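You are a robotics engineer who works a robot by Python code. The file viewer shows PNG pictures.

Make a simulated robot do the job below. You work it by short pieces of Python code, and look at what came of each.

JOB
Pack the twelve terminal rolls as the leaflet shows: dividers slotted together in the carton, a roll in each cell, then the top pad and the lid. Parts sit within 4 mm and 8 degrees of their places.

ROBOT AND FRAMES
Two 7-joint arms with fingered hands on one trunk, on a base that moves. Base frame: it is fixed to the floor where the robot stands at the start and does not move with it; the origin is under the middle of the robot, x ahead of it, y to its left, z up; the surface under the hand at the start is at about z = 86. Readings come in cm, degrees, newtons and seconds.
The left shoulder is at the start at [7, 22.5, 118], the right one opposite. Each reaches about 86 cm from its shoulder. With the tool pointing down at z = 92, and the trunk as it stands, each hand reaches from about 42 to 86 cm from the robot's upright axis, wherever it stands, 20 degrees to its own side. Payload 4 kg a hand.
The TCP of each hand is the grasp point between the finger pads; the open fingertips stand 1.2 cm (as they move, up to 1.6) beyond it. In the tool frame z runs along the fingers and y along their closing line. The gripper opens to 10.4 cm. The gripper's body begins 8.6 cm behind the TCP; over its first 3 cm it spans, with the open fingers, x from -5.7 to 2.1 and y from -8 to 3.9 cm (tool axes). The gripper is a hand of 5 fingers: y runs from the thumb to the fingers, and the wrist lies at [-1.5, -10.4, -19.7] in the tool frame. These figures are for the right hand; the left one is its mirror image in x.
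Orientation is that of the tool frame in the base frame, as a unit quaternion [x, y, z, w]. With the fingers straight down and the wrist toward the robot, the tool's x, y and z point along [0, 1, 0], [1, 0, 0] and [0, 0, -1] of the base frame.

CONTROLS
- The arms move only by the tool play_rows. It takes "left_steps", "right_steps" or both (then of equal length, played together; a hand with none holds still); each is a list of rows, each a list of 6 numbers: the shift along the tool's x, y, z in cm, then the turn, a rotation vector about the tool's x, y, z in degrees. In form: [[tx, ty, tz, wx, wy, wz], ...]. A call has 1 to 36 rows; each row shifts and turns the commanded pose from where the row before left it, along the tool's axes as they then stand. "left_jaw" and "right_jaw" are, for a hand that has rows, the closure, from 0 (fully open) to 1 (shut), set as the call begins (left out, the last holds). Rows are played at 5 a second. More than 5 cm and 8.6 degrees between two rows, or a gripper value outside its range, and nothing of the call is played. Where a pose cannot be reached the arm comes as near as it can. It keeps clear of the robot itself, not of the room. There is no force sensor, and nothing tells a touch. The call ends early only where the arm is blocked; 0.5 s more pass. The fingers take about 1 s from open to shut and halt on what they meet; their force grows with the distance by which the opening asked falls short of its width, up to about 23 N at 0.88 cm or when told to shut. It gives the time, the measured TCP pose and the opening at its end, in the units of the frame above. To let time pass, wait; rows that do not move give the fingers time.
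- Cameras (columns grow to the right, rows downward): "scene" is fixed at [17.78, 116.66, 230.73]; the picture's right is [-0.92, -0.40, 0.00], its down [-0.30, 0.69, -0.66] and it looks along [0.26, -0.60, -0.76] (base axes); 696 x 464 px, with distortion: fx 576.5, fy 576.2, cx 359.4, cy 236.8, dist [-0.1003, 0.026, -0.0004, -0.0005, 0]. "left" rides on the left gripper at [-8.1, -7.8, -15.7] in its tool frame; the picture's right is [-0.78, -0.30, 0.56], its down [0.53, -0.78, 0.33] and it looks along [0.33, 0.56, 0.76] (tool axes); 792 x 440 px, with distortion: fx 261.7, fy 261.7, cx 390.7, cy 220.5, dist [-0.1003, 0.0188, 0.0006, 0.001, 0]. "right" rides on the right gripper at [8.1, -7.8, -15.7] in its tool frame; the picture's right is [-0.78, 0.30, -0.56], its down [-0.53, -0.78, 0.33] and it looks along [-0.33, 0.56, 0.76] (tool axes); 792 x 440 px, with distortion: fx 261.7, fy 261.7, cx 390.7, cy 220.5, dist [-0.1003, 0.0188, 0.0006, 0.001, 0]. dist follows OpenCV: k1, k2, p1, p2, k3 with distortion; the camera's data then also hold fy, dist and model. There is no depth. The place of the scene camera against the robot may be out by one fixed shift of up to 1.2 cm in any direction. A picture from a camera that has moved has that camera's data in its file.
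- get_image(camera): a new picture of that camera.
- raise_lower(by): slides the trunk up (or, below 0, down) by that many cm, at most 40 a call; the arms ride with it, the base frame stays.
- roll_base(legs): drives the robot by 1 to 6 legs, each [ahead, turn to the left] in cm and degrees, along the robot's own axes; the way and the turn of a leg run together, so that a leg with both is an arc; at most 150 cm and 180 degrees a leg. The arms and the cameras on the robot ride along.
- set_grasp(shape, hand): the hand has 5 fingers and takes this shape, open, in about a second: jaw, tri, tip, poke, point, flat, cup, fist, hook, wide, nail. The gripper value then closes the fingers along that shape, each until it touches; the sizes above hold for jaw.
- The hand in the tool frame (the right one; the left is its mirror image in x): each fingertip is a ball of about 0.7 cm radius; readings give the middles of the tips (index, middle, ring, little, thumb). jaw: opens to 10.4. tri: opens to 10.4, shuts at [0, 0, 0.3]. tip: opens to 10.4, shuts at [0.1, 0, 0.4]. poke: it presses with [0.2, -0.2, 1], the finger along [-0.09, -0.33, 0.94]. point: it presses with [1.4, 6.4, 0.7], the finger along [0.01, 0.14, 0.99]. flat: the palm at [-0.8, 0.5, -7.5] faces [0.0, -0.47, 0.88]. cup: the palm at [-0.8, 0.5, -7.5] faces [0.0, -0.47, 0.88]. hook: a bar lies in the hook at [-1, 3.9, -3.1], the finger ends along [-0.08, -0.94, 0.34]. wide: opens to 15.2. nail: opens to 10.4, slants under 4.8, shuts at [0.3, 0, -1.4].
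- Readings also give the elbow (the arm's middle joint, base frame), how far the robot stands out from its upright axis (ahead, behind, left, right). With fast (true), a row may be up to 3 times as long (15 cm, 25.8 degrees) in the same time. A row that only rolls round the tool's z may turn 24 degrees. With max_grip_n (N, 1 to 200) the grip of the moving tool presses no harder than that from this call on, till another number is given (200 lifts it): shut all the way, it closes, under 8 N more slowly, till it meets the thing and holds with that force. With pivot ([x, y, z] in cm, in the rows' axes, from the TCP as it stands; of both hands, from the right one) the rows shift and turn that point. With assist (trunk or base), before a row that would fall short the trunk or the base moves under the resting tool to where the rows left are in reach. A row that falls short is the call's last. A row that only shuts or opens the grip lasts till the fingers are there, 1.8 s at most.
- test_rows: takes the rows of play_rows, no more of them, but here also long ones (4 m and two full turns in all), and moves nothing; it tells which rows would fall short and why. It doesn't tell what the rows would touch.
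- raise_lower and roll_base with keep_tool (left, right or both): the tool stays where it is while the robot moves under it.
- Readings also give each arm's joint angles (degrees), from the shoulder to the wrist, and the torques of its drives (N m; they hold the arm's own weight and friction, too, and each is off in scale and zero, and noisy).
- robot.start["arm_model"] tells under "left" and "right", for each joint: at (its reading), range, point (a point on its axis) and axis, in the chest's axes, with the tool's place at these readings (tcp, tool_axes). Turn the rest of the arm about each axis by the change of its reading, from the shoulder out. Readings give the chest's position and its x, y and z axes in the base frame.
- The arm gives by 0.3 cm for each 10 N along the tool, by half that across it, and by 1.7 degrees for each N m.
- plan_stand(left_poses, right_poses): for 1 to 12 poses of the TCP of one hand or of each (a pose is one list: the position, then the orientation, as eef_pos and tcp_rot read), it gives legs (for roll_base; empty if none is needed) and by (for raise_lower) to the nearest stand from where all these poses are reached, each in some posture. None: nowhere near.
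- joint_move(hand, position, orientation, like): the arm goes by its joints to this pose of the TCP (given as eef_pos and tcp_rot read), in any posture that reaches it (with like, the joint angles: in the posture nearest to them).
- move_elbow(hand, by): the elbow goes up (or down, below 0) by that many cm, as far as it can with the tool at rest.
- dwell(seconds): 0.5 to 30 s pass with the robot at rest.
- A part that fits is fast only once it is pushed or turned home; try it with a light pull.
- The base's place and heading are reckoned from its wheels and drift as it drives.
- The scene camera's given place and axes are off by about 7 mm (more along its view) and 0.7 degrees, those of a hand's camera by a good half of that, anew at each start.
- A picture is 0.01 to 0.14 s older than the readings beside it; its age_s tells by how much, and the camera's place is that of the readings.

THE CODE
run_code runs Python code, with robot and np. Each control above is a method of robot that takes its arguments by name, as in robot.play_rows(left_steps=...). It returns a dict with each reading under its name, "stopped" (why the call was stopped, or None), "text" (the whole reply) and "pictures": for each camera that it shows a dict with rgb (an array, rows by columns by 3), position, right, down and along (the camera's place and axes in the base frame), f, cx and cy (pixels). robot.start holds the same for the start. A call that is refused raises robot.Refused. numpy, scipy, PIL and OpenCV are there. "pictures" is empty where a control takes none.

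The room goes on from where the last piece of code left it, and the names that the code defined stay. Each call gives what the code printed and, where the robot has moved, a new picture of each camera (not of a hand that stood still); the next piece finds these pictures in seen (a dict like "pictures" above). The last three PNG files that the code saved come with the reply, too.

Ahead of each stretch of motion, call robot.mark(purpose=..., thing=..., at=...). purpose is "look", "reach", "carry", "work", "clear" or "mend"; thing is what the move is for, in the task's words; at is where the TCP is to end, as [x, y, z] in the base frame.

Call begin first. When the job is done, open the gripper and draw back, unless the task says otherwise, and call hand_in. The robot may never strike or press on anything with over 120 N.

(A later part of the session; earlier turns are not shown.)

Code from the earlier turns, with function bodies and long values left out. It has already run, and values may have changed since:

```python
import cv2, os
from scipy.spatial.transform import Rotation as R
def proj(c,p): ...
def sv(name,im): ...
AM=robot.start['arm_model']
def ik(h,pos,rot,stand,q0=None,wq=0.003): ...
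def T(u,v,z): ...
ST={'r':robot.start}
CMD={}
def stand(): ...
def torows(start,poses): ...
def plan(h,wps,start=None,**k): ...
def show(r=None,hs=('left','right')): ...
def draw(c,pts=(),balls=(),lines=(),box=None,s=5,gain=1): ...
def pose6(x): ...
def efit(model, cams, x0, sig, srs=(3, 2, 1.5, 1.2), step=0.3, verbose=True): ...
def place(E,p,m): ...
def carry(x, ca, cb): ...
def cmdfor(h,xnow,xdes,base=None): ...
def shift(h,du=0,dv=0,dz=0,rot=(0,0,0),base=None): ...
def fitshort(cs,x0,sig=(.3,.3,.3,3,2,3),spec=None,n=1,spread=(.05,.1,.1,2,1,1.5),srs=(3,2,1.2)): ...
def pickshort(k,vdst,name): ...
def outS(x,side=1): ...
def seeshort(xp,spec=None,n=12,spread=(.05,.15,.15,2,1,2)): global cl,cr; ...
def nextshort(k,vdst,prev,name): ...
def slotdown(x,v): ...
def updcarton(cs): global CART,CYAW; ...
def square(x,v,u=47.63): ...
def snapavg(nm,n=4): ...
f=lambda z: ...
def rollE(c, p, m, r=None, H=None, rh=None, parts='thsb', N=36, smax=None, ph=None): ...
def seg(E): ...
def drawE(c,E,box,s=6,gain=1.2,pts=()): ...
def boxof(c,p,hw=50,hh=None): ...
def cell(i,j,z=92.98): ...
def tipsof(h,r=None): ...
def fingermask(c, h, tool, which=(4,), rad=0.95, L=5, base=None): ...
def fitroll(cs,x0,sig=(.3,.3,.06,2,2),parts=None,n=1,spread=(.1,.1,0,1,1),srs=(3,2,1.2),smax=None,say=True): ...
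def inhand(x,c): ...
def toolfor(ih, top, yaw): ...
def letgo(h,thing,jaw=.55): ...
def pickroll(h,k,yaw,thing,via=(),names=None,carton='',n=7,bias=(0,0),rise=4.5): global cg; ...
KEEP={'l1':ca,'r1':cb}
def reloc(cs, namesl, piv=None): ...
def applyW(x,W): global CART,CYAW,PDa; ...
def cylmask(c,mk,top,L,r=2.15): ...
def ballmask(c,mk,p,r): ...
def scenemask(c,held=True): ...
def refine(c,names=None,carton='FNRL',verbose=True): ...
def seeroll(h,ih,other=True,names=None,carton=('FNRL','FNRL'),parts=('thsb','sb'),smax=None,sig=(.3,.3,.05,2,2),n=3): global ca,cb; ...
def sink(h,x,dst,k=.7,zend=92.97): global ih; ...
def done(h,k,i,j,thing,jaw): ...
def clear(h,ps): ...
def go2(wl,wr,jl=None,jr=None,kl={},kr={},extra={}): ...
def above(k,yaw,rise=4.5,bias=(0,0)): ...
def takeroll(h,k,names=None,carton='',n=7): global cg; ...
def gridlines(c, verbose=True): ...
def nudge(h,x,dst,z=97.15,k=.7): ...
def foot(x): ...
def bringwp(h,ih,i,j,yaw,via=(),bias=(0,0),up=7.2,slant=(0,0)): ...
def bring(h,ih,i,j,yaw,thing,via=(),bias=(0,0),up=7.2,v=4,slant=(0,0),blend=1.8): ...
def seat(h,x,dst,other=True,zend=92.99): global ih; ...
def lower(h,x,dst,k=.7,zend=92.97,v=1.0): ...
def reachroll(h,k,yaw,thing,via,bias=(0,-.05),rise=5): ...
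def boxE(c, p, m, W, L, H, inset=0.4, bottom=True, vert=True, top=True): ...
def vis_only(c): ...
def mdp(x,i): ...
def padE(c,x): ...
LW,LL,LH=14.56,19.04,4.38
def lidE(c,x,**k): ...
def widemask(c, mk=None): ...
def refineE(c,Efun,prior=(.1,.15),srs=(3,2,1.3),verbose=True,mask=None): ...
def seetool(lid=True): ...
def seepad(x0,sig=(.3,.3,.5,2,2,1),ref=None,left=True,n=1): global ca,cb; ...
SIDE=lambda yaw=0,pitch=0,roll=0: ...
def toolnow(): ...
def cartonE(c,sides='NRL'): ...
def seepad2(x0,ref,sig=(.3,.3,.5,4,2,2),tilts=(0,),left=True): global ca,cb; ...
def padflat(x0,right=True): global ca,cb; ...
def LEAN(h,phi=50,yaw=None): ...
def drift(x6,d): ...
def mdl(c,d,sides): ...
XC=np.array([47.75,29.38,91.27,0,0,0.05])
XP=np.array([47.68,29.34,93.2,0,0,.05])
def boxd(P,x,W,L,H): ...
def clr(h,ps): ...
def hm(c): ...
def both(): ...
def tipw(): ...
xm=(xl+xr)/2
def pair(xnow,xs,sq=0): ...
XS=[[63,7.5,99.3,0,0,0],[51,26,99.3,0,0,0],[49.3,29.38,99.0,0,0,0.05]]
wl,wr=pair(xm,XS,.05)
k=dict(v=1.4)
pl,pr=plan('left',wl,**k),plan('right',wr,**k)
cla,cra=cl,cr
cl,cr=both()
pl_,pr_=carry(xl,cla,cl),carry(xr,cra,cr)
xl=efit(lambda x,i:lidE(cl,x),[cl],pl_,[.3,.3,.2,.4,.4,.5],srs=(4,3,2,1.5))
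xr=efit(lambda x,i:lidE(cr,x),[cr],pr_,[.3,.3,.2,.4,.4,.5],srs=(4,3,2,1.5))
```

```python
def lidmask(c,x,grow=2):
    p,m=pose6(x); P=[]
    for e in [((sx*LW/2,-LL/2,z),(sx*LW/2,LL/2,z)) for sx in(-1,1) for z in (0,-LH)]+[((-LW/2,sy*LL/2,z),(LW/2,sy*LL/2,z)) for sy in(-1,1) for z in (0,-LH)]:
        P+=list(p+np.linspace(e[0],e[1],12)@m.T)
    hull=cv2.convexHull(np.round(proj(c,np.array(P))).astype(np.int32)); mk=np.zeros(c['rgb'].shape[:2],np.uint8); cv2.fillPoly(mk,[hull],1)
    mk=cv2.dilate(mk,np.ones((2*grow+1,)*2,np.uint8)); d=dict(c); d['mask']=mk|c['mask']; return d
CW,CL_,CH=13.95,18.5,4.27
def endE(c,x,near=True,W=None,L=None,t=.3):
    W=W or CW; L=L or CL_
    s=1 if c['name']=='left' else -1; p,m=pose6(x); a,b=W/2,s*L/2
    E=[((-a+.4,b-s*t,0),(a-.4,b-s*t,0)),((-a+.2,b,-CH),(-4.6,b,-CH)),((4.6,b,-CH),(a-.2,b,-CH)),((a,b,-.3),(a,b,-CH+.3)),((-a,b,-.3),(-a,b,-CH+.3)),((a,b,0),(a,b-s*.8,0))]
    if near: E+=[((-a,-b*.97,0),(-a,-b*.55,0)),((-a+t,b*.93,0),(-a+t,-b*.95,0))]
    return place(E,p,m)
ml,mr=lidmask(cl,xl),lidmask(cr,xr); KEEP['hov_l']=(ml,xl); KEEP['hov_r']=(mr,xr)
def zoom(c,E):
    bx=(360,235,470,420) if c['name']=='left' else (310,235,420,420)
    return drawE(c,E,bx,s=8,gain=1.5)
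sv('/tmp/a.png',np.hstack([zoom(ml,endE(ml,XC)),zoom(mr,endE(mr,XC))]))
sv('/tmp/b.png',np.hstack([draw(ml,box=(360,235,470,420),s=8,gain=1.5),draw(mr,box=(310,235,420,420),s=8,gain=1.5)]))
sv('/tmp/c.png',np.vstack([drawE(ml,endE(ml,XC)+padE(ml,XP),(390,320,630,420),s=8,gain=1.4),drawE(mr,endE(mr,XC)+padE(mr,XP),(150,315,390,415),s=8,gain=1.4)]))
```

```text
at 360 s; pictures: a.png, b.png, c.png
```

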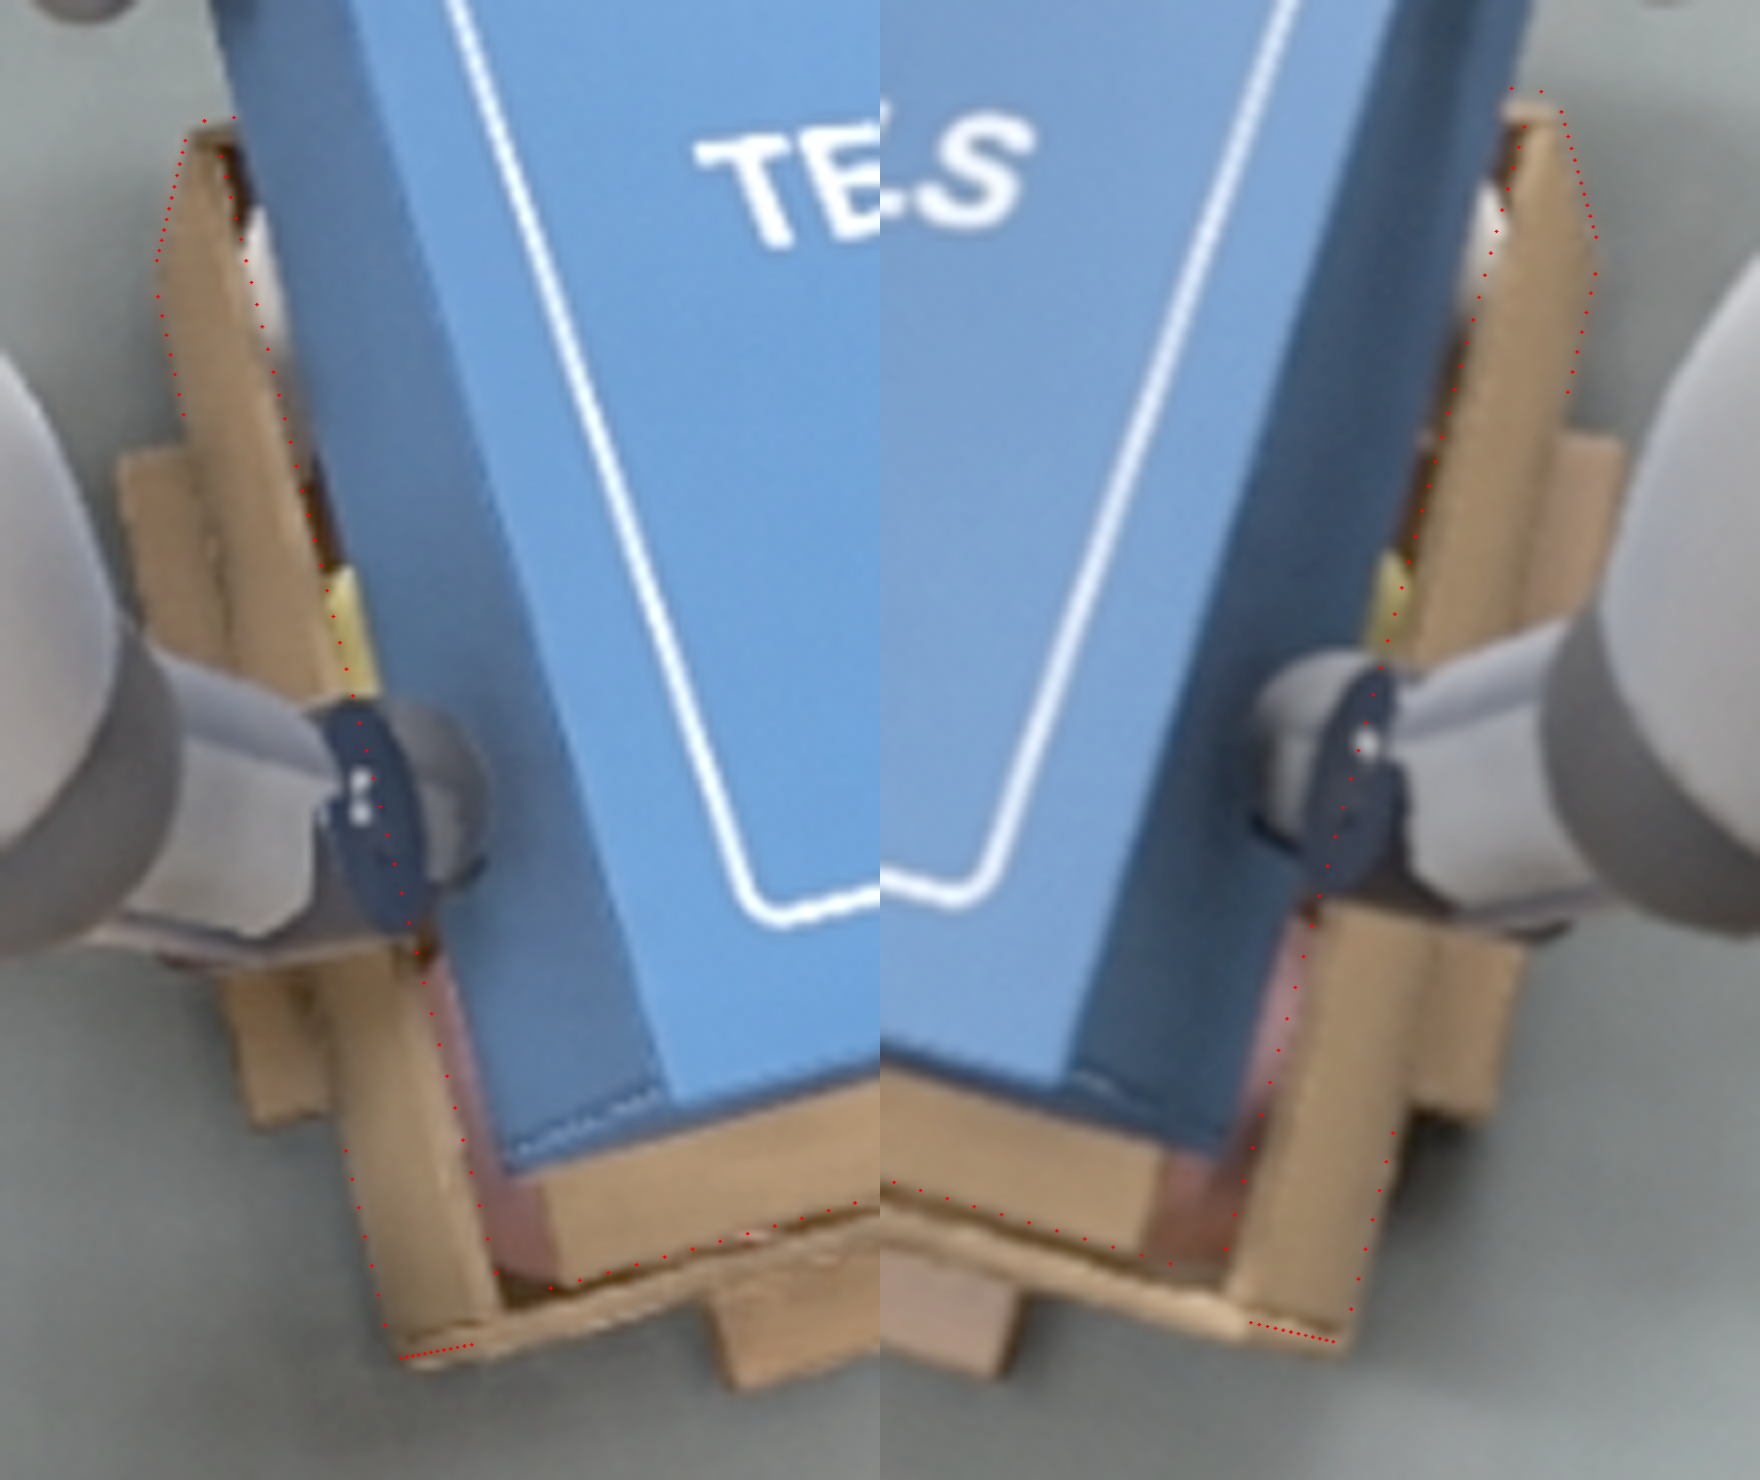

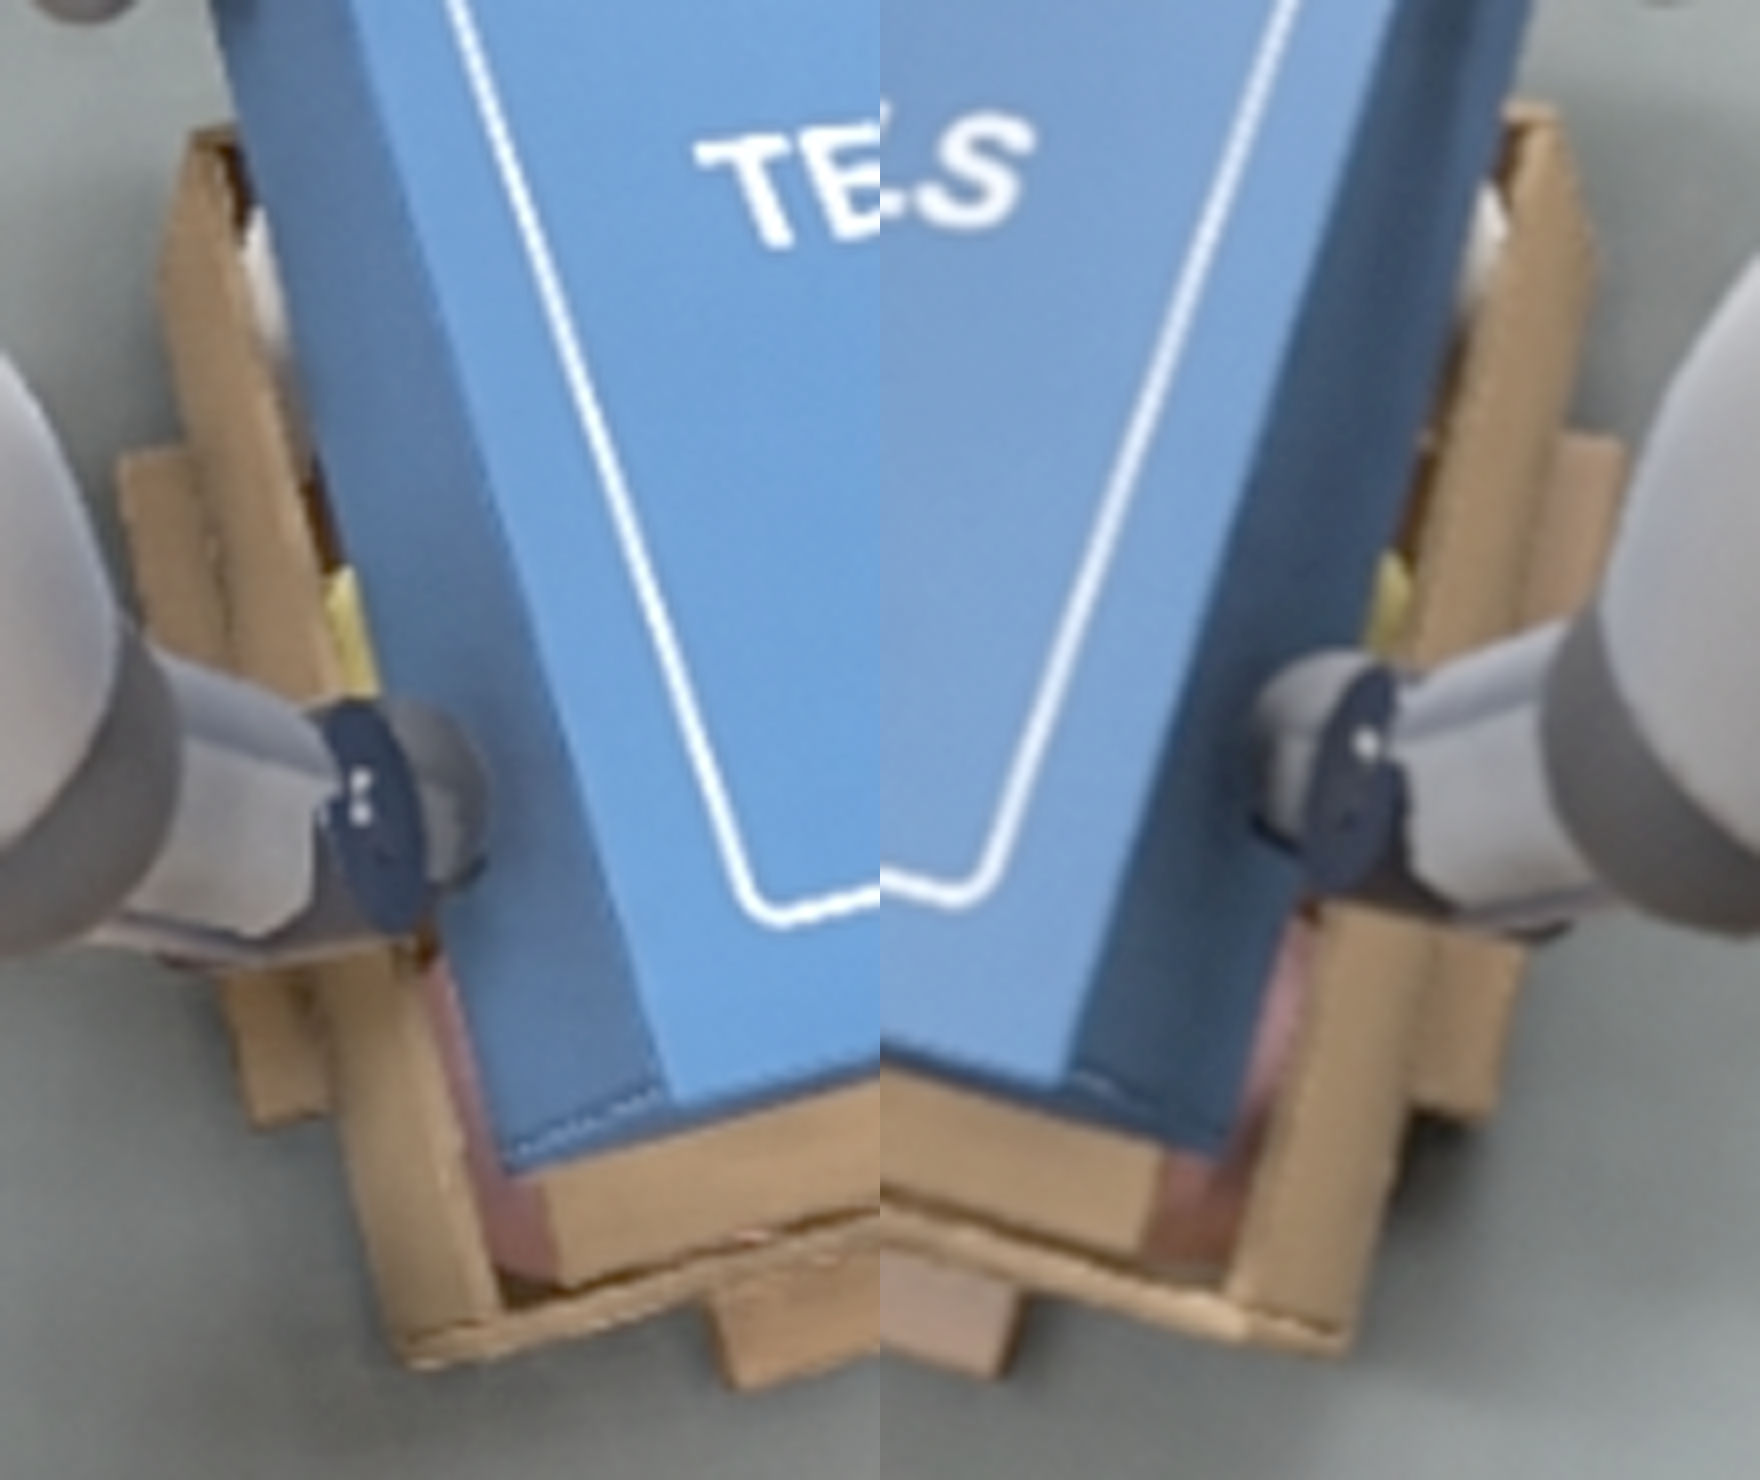

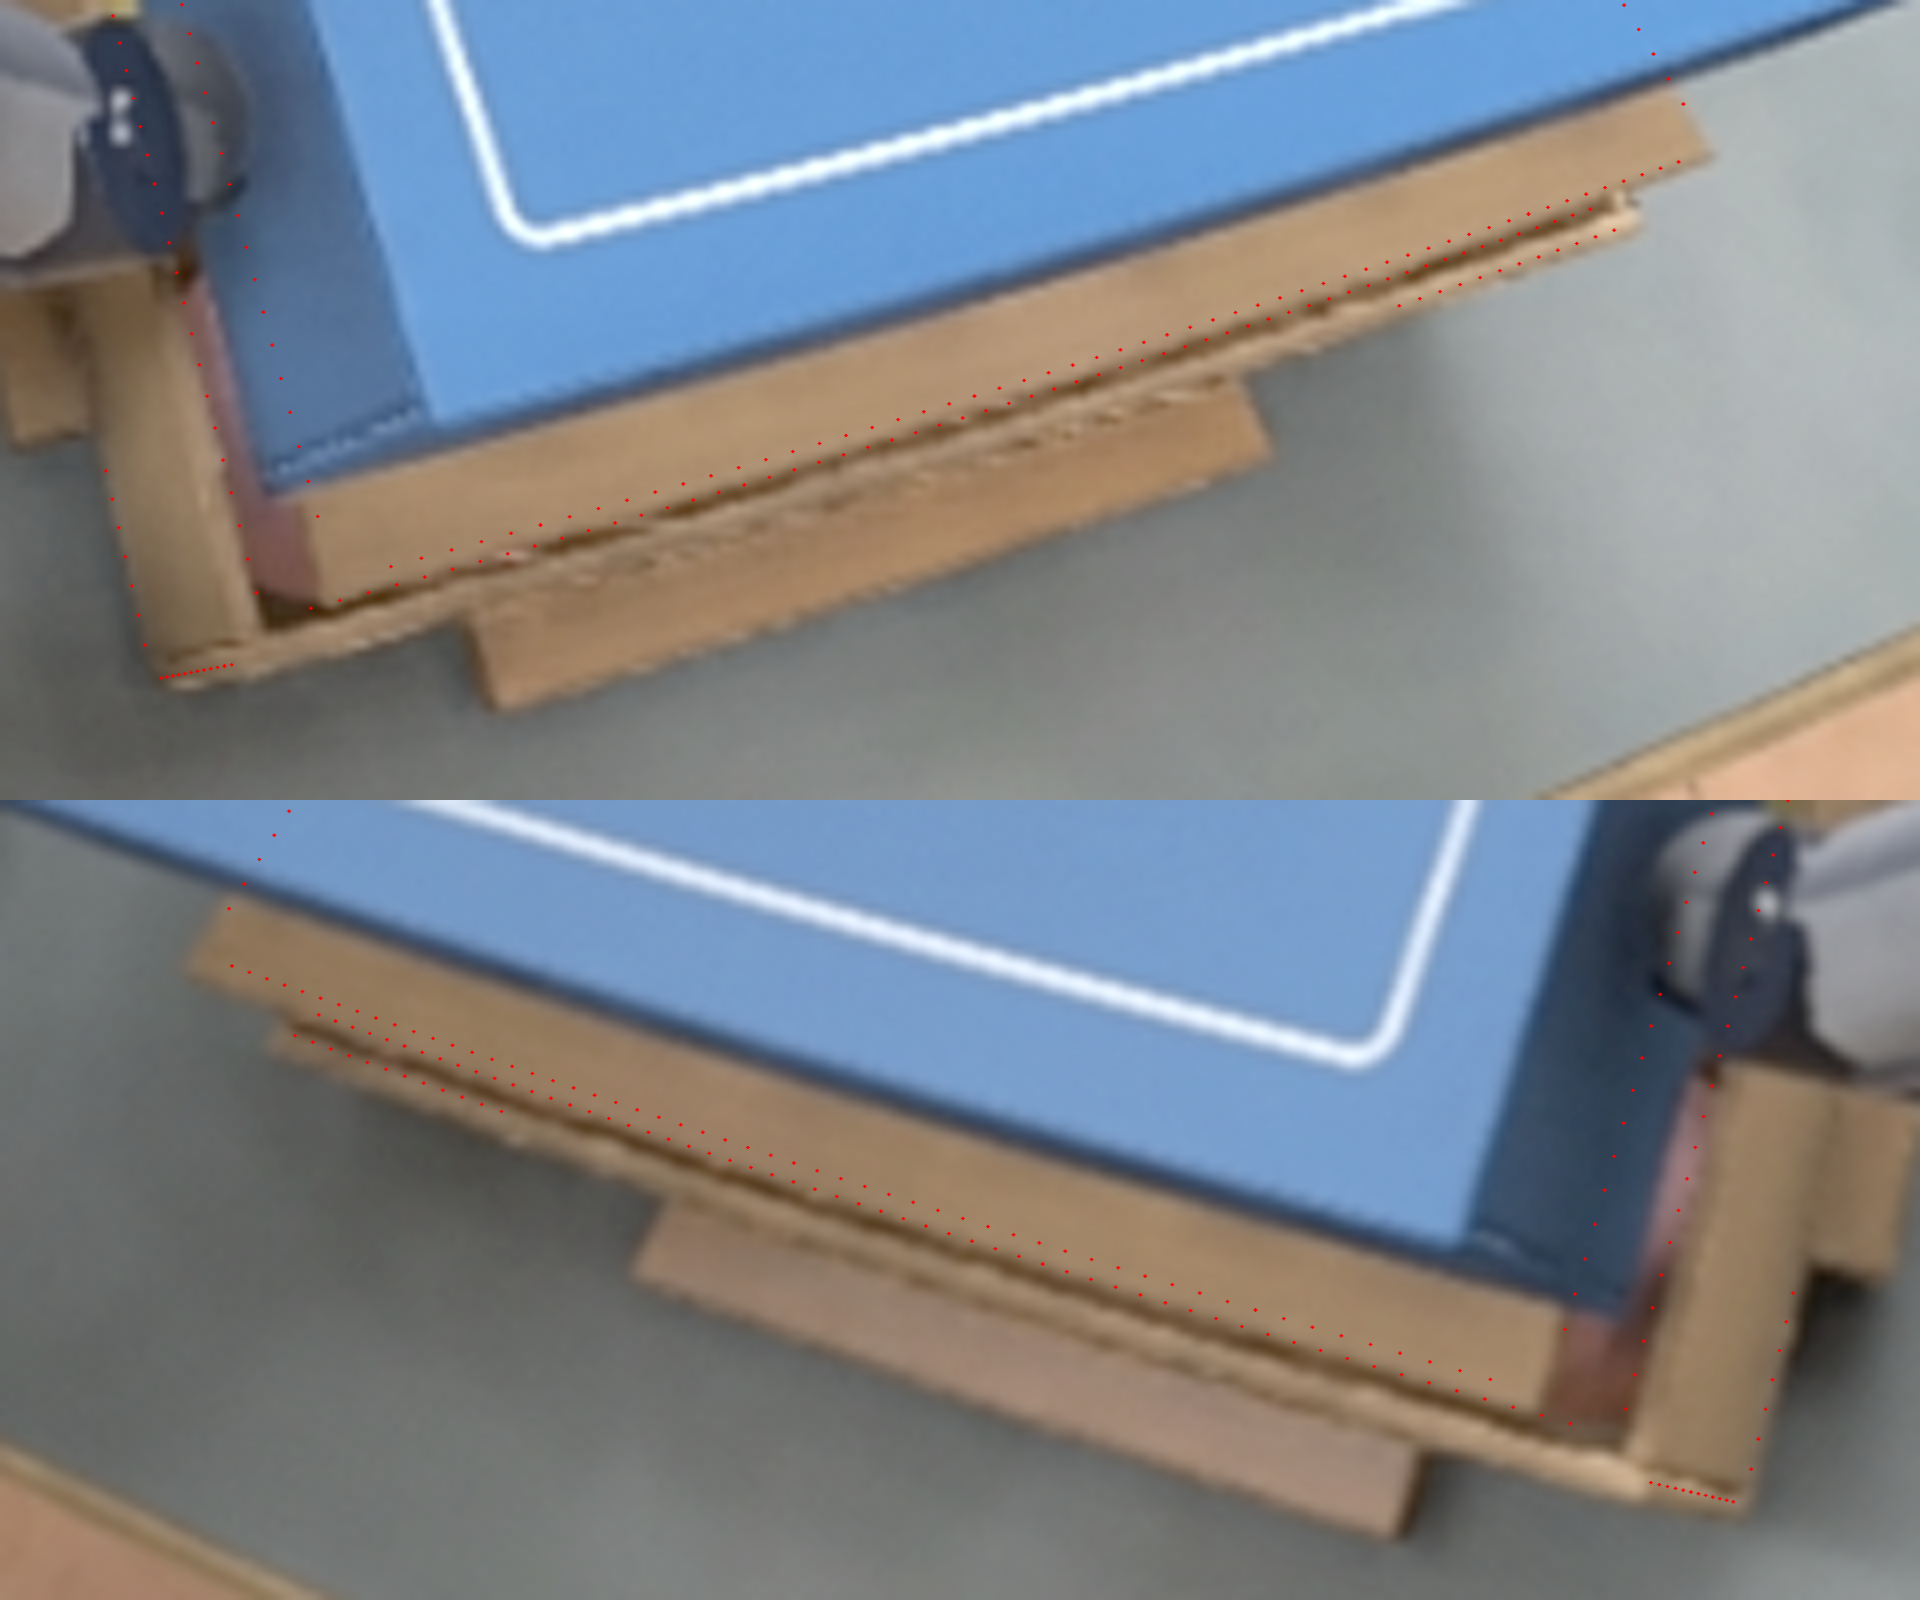

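```python
def tie(c,xs,xref):
    p,m=pose6(xs); q,n=pose6(xref); A=n@m.T; d=dict(c); d['position']=q+A@(c['position']-p)
    for k_ in ('right','down','along'): d[k_]=A@c[k_]
    return d
def endE(c,x,near=True,W=None,L=None,t=.3):
    W=W or CW; L=L or CL_
    s=1 if c['name']=='left' else -1; p,m=pose6(x); a,b=W/2,s*L/2
    U_,V_=np.array([1.,0,0]),np.array([0,1.,0])
    E=[((-a+.4,b-s*t,0),(a-.4,b-s*t,0)),((-a+.2,b,-CH),(-4.6,b,-CH),-s*V_),((4.6,b,-CH),(a-.2,b,-CH),-s*V_),((a,b,-.3),(a,b,-CH+.3)),((-a,b,-.3),(-a,b,-CH+.3),U_),((a,b-s*.1,0),(a,b-s*.8,0))]
    if near: E+=[((-a,-b*.97,0),(-a,-b*.55,0),U_),((-a,b*.97,0),(-a,b*.72,0),U_),((-a+t,b*.93,0),(-a+t,-b*.95,0),-U_)]
    return place(E,p,m)
xm=(xl+xr)/2
x0=np.array([47.55,29.38,91.27,0,0,0.05])
for c in (ml,mr): efit(lambda x,i:endE(c,x),[c],x0,[.3,.3,.02,.05,.05,.4],srs=(2,1.5,1.2),step=.15)
tl,tr=tie(ml,xl,xm),tie(mr,xr,xm); cams=[tl,tr]
xc=efit(lambda x,i:endE(cams[i],x),cams,x0,[.3,.3,.2,.3,.3,.4],srs=(2,1.5,1.2),step=.15)
y=efit(lambda x,i:endE(cams[i],x[:6],W=x[6],L=x[7],t=x[8]),cams,np.r_[xc,CW,CL_,.3],[.3,.3,.2,.3,.3,.4,.2,.2,.1],srs=(1.5,1.2),step=.15)
print(xm)
sv('/tmp/a.png',np.hstack([zoom(c,endE(c,y[:6],W=y[6],L=y[7],t=y[8])) for c in cams]))
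sv('/tmp/c.png',np.vstack([drawE(c,endE(c,y[:6],W=y[6],L=y[7],t=y[8]),b,s=8,gain=1.4) for c,b in zip(cams,[(390,320,630,420),(150,315,390,415)])]))
```

```text
x [47.61, 29.41, 91.26, -0.05, 0.0, 0.06] 
 sd [0.0, 0.01, 0.02, 0.06, 0.05, 0.02] n 207 med px 0.14 inl 0.95
 x [47.52, 29.3, 91.26, 0.04, -0.01, 0.24] 
 sd [0.0, 0.01, 0.02, 0.06, 0.05, 0.02] n 213 med px 0.13 inl 0.98
 x [47.57, 29.36, 91.22, -0.07, 0.0, 0.13] 
 sd [0.0, 0.0, 0.02, 0.1, 0.11, 0.02] n 426 med px 0.14 inl 0.96
 x [47.61, 29.36, 91.16, -0.06, 0.25, 0.15, 14.02, 18.46, 0.28] 
 sd [0.04, 0.01, 0.13, 0.1, 0.13, 0.02, 0.08, 0.07, 0.01] n 430 med px 0.13 inl 0.96
[49.19 29.26 98.88  1.04 -0.25  0.09]
at 360 s; pictures: a.png, c.png
```

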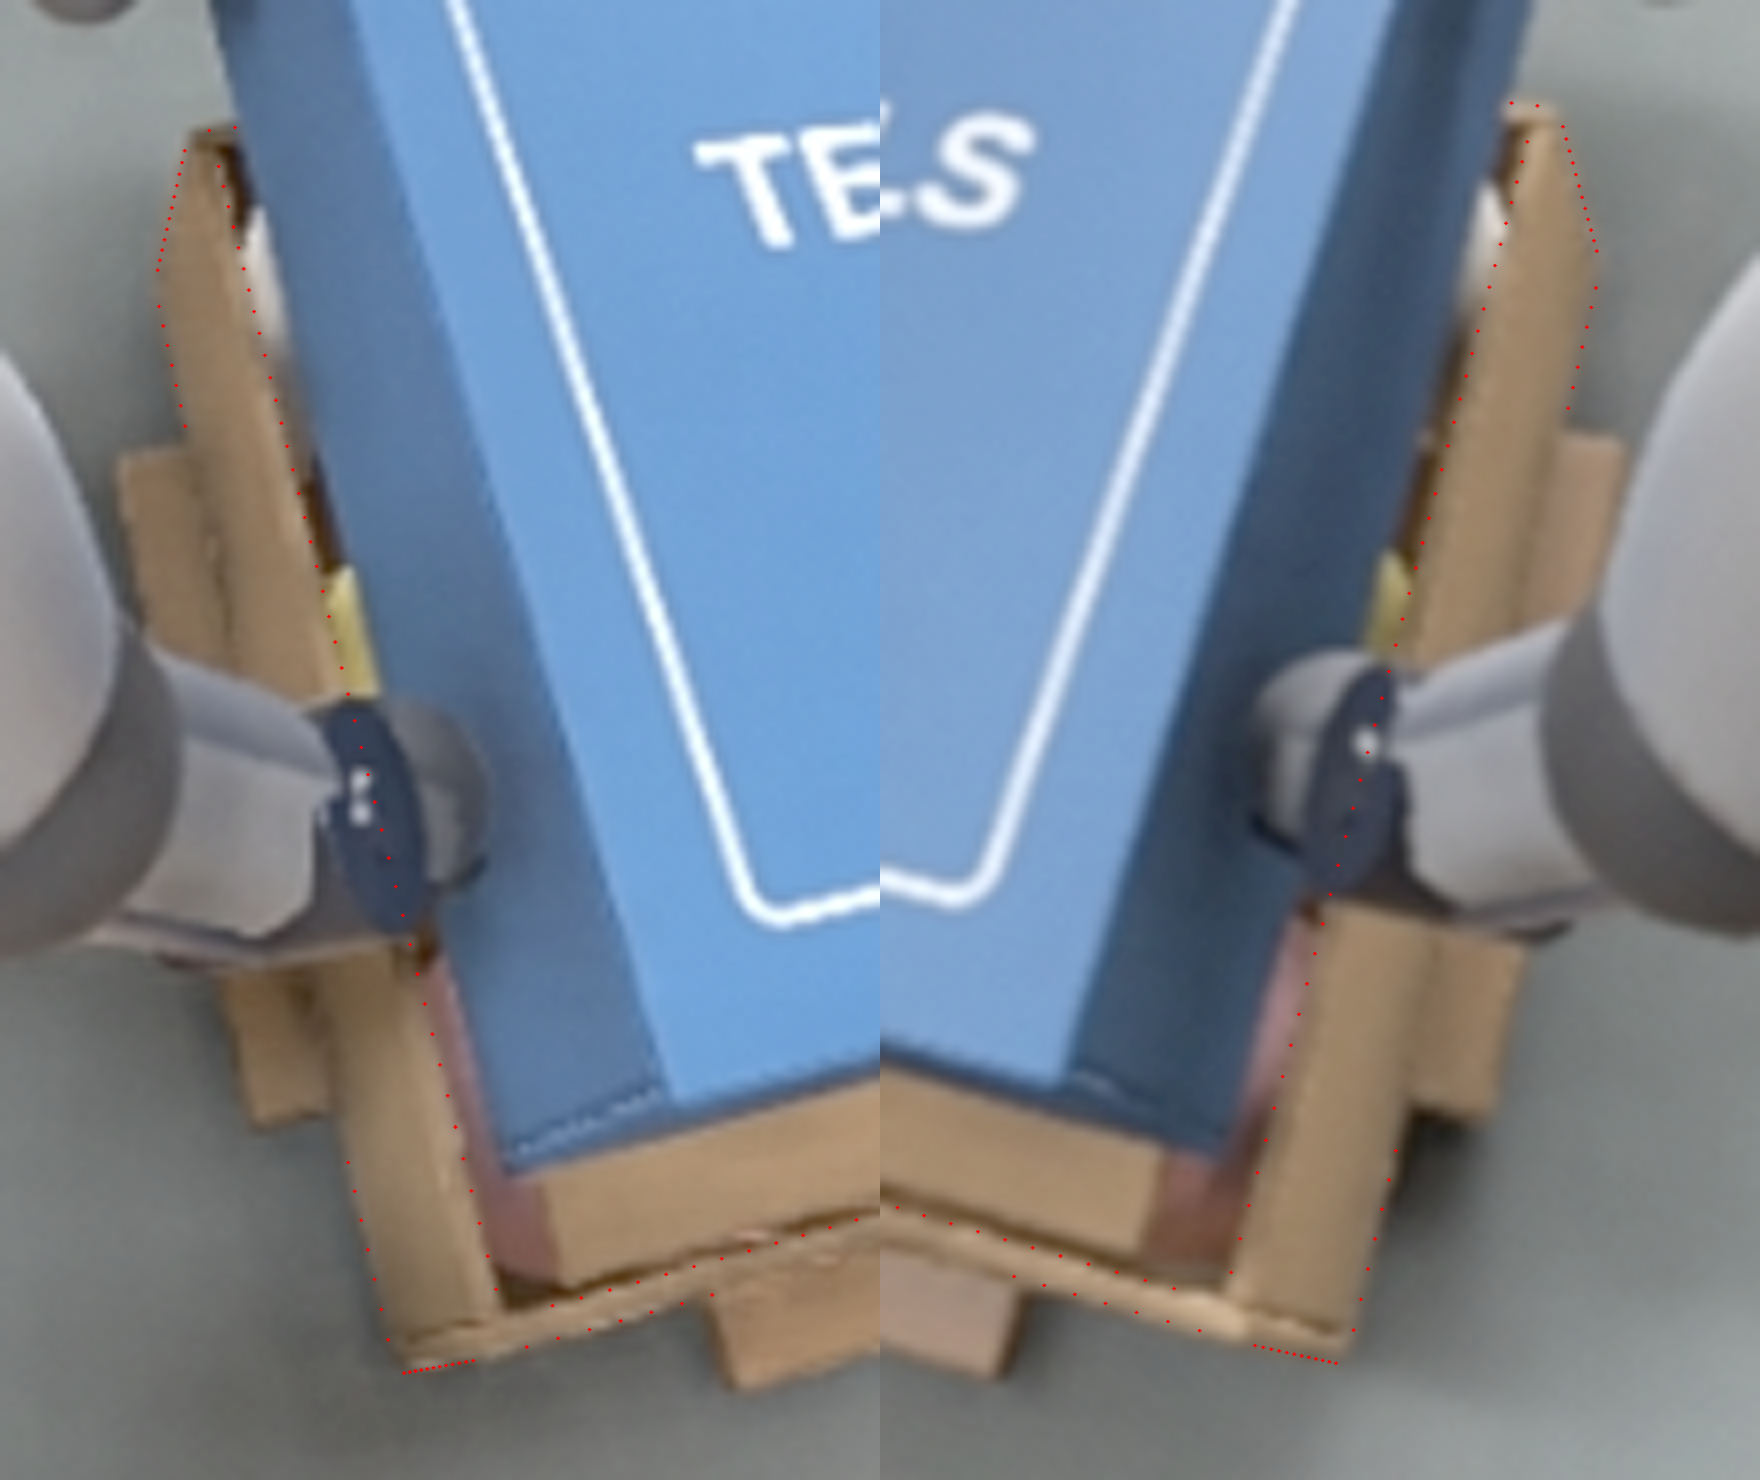

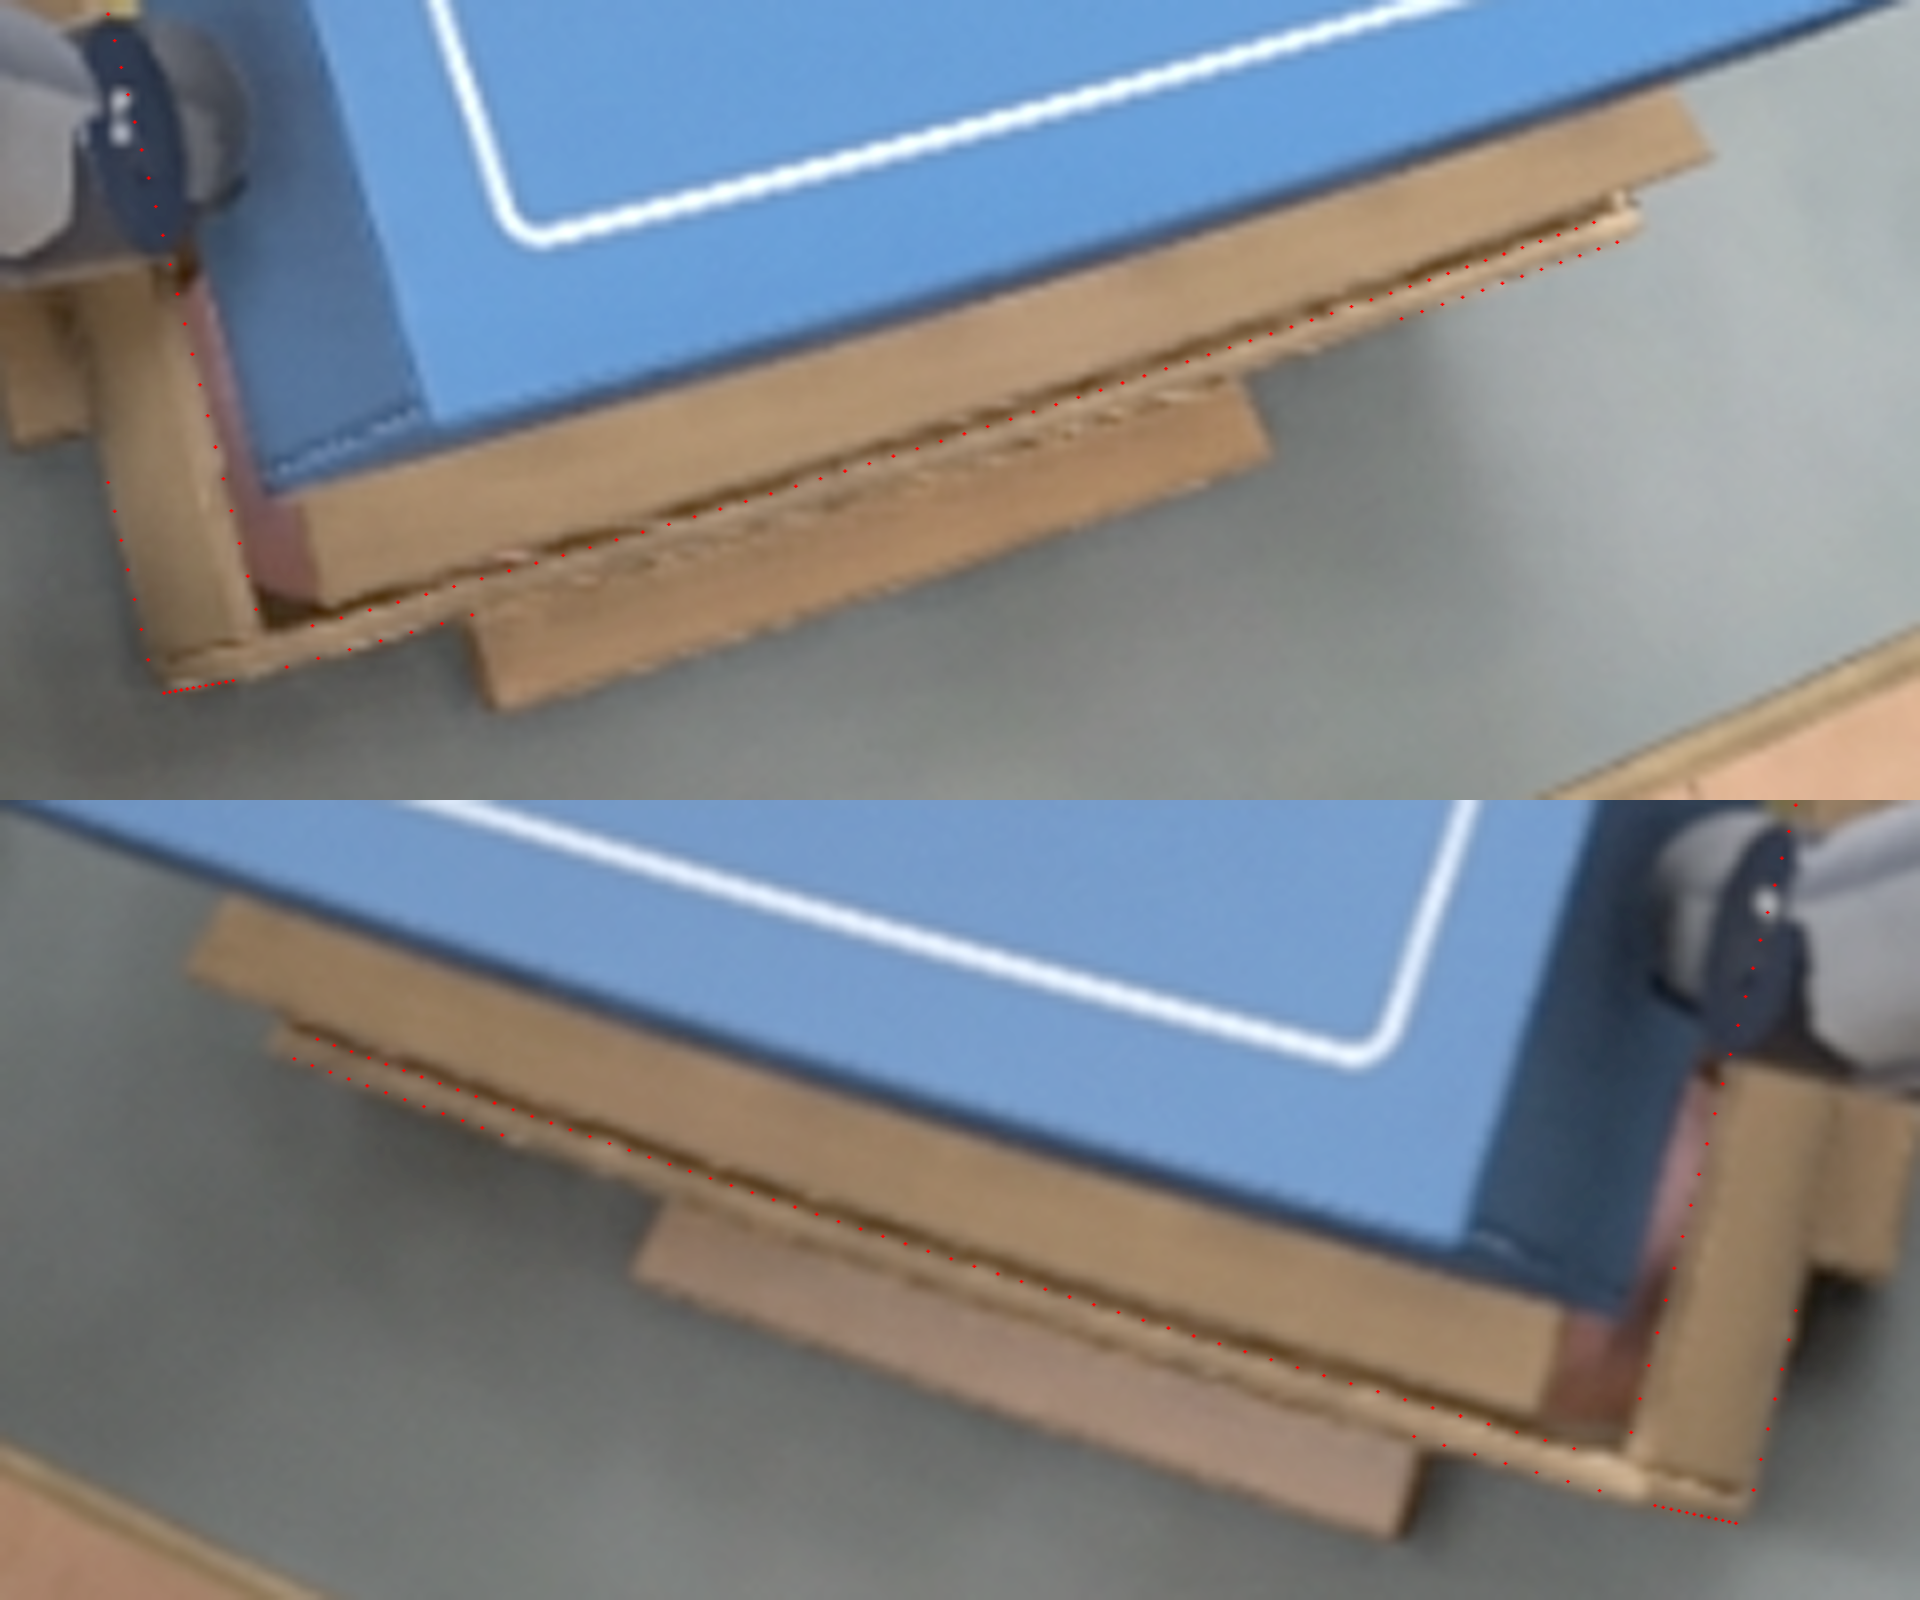

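```python
XC=np.array([47.58,29.36,91.23,0,0,0.14])
def look(show_=True):
    global cl,cr,xl,xr,xm,xc,cams
    cla,cra=cl,cr; cl,cr=both()
    xl=efit(lambda x,i:lidE(cl,x),[cl],carry(xl,cla,cl),[.3,.3,.3,.6,.6,.5],srs=(4,3,2,1.5),verbose=False)
    xr=efit(lambda x,i:lidE(cr,x),[cr],carry(xr,cra,cr),[.3,.3,.3,.6,.6,.5],srs=(4,3,2,1.5),verbose=False)
    xm=(xl+xr)/2; print('lid l',xl.round(2),'\nlid r',xr.round(2))
    cams=[tie(lidmask(cl,xl),xl,xm),tie(lidmask(cr,xr),xr,xm)]
    xc=efit(lambda x,i:endE(cams[i],x,near=False),cams,XC,[.2,.2,.05,.1,.1,.3],srs=(2,1.5,1.2),step=.15)
    p,m=pose6(xm); q,n=pose6(xc)
    print('lid mouth in carton frame',(n.T@(p+m@[0,0,-LH]-q)).round(2),'rot',R.from_matrix(n.T@m).as_rotvec(degrees=True).round(2))
    if show_:
        bx=[(360,165,470,420),(310,165,420,420)]
        sv('/tmp/a.png',np.hstack([drawE(c,endE(c,xc,near=False)+lidE(c,xm),b,s=6,gain=1.5) for c,b in zip(cams,bx)]))
        sv('/tmp/b.png',np.hstack([draw(c,box=b,s=6,gain=1.5) for c,b in zip(cams,bx)]))
wl,wr=pair(xm,[[47.58,29.36,98.3,0,0.1,.14],[47.58,29.36,96.25,0,0.1,.14]])
robot.mark(purpose='carry',thing='lid',at=wl[-1][0].tolist())
k=dict(v=.6,blend=.6); r=go2(wl,wr,kl=k,kr=k); show(); tipw(); look()
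```

```text
t 361.7 stopped None base [8.91, 17.44, -6.4] chest [9.28, 17.02, 127.2]
  left uvz [47.52 40.13 94.67] err [-0.05  0.53 -0.11] [0.66 0.01 0.37] w 7.34 q [ 42.  70. -74. 120.  45. -18.  77.] elb [ 14.  73. 118.]
   tips [[-0.56, 4.53, 0.44], [0.88, 4.42, 0.42], [2.5, -0.74, -5.64], [3.67, -0.78, -6.25], [0.39, -4.33, 0.3]]
  right uvz [47.73 18.88 94.87] err [-0.   -0.23  0.09] [-0.24 -0.18 -0.16] w 7.16 q [ -4.  27. -26. 132.  14. -59.  69.] elb [ 16. -16.  97.]
   tips [[0.58, 4.48, 0.37], [-0.93, 4.37, 0.4], [-2.5, -0.68, -5.72], [-3.68, -0.86, -6.4], [-0.36, -4.36, 0.28]]
left [[52.1, 39.81, 94.74], [51.9, 40.83, 93.74], [43.2, 39.83, 94.19]] F [21.1 -0.1 -7.3]
right [[52.25, 19.21, 95.02], [52.06, 18.16, 93.94], [43.38, 19.14, 94.41]] F [  6.1 -21.6   4.6]
lid l [47.66 29.52 96.14 -0.26  0.06  0.12] 
lid r [47.6  29.49 96.15  0.11  0.29  0.26]
 x [47.61, 29.42, 91.3, 0.03, -0.04, 0.16] 
 sd [0.01, 0.01, 0.03, 0.1, 0.1, 0.03] n 86 med px 0.19 inl 0.90
lid mouth in carton frame [0.01 0.08 0.46] rot [-0.1   0.22  0.03]
at 362 s; pictures: scene, right, left, a.png, b.png
```

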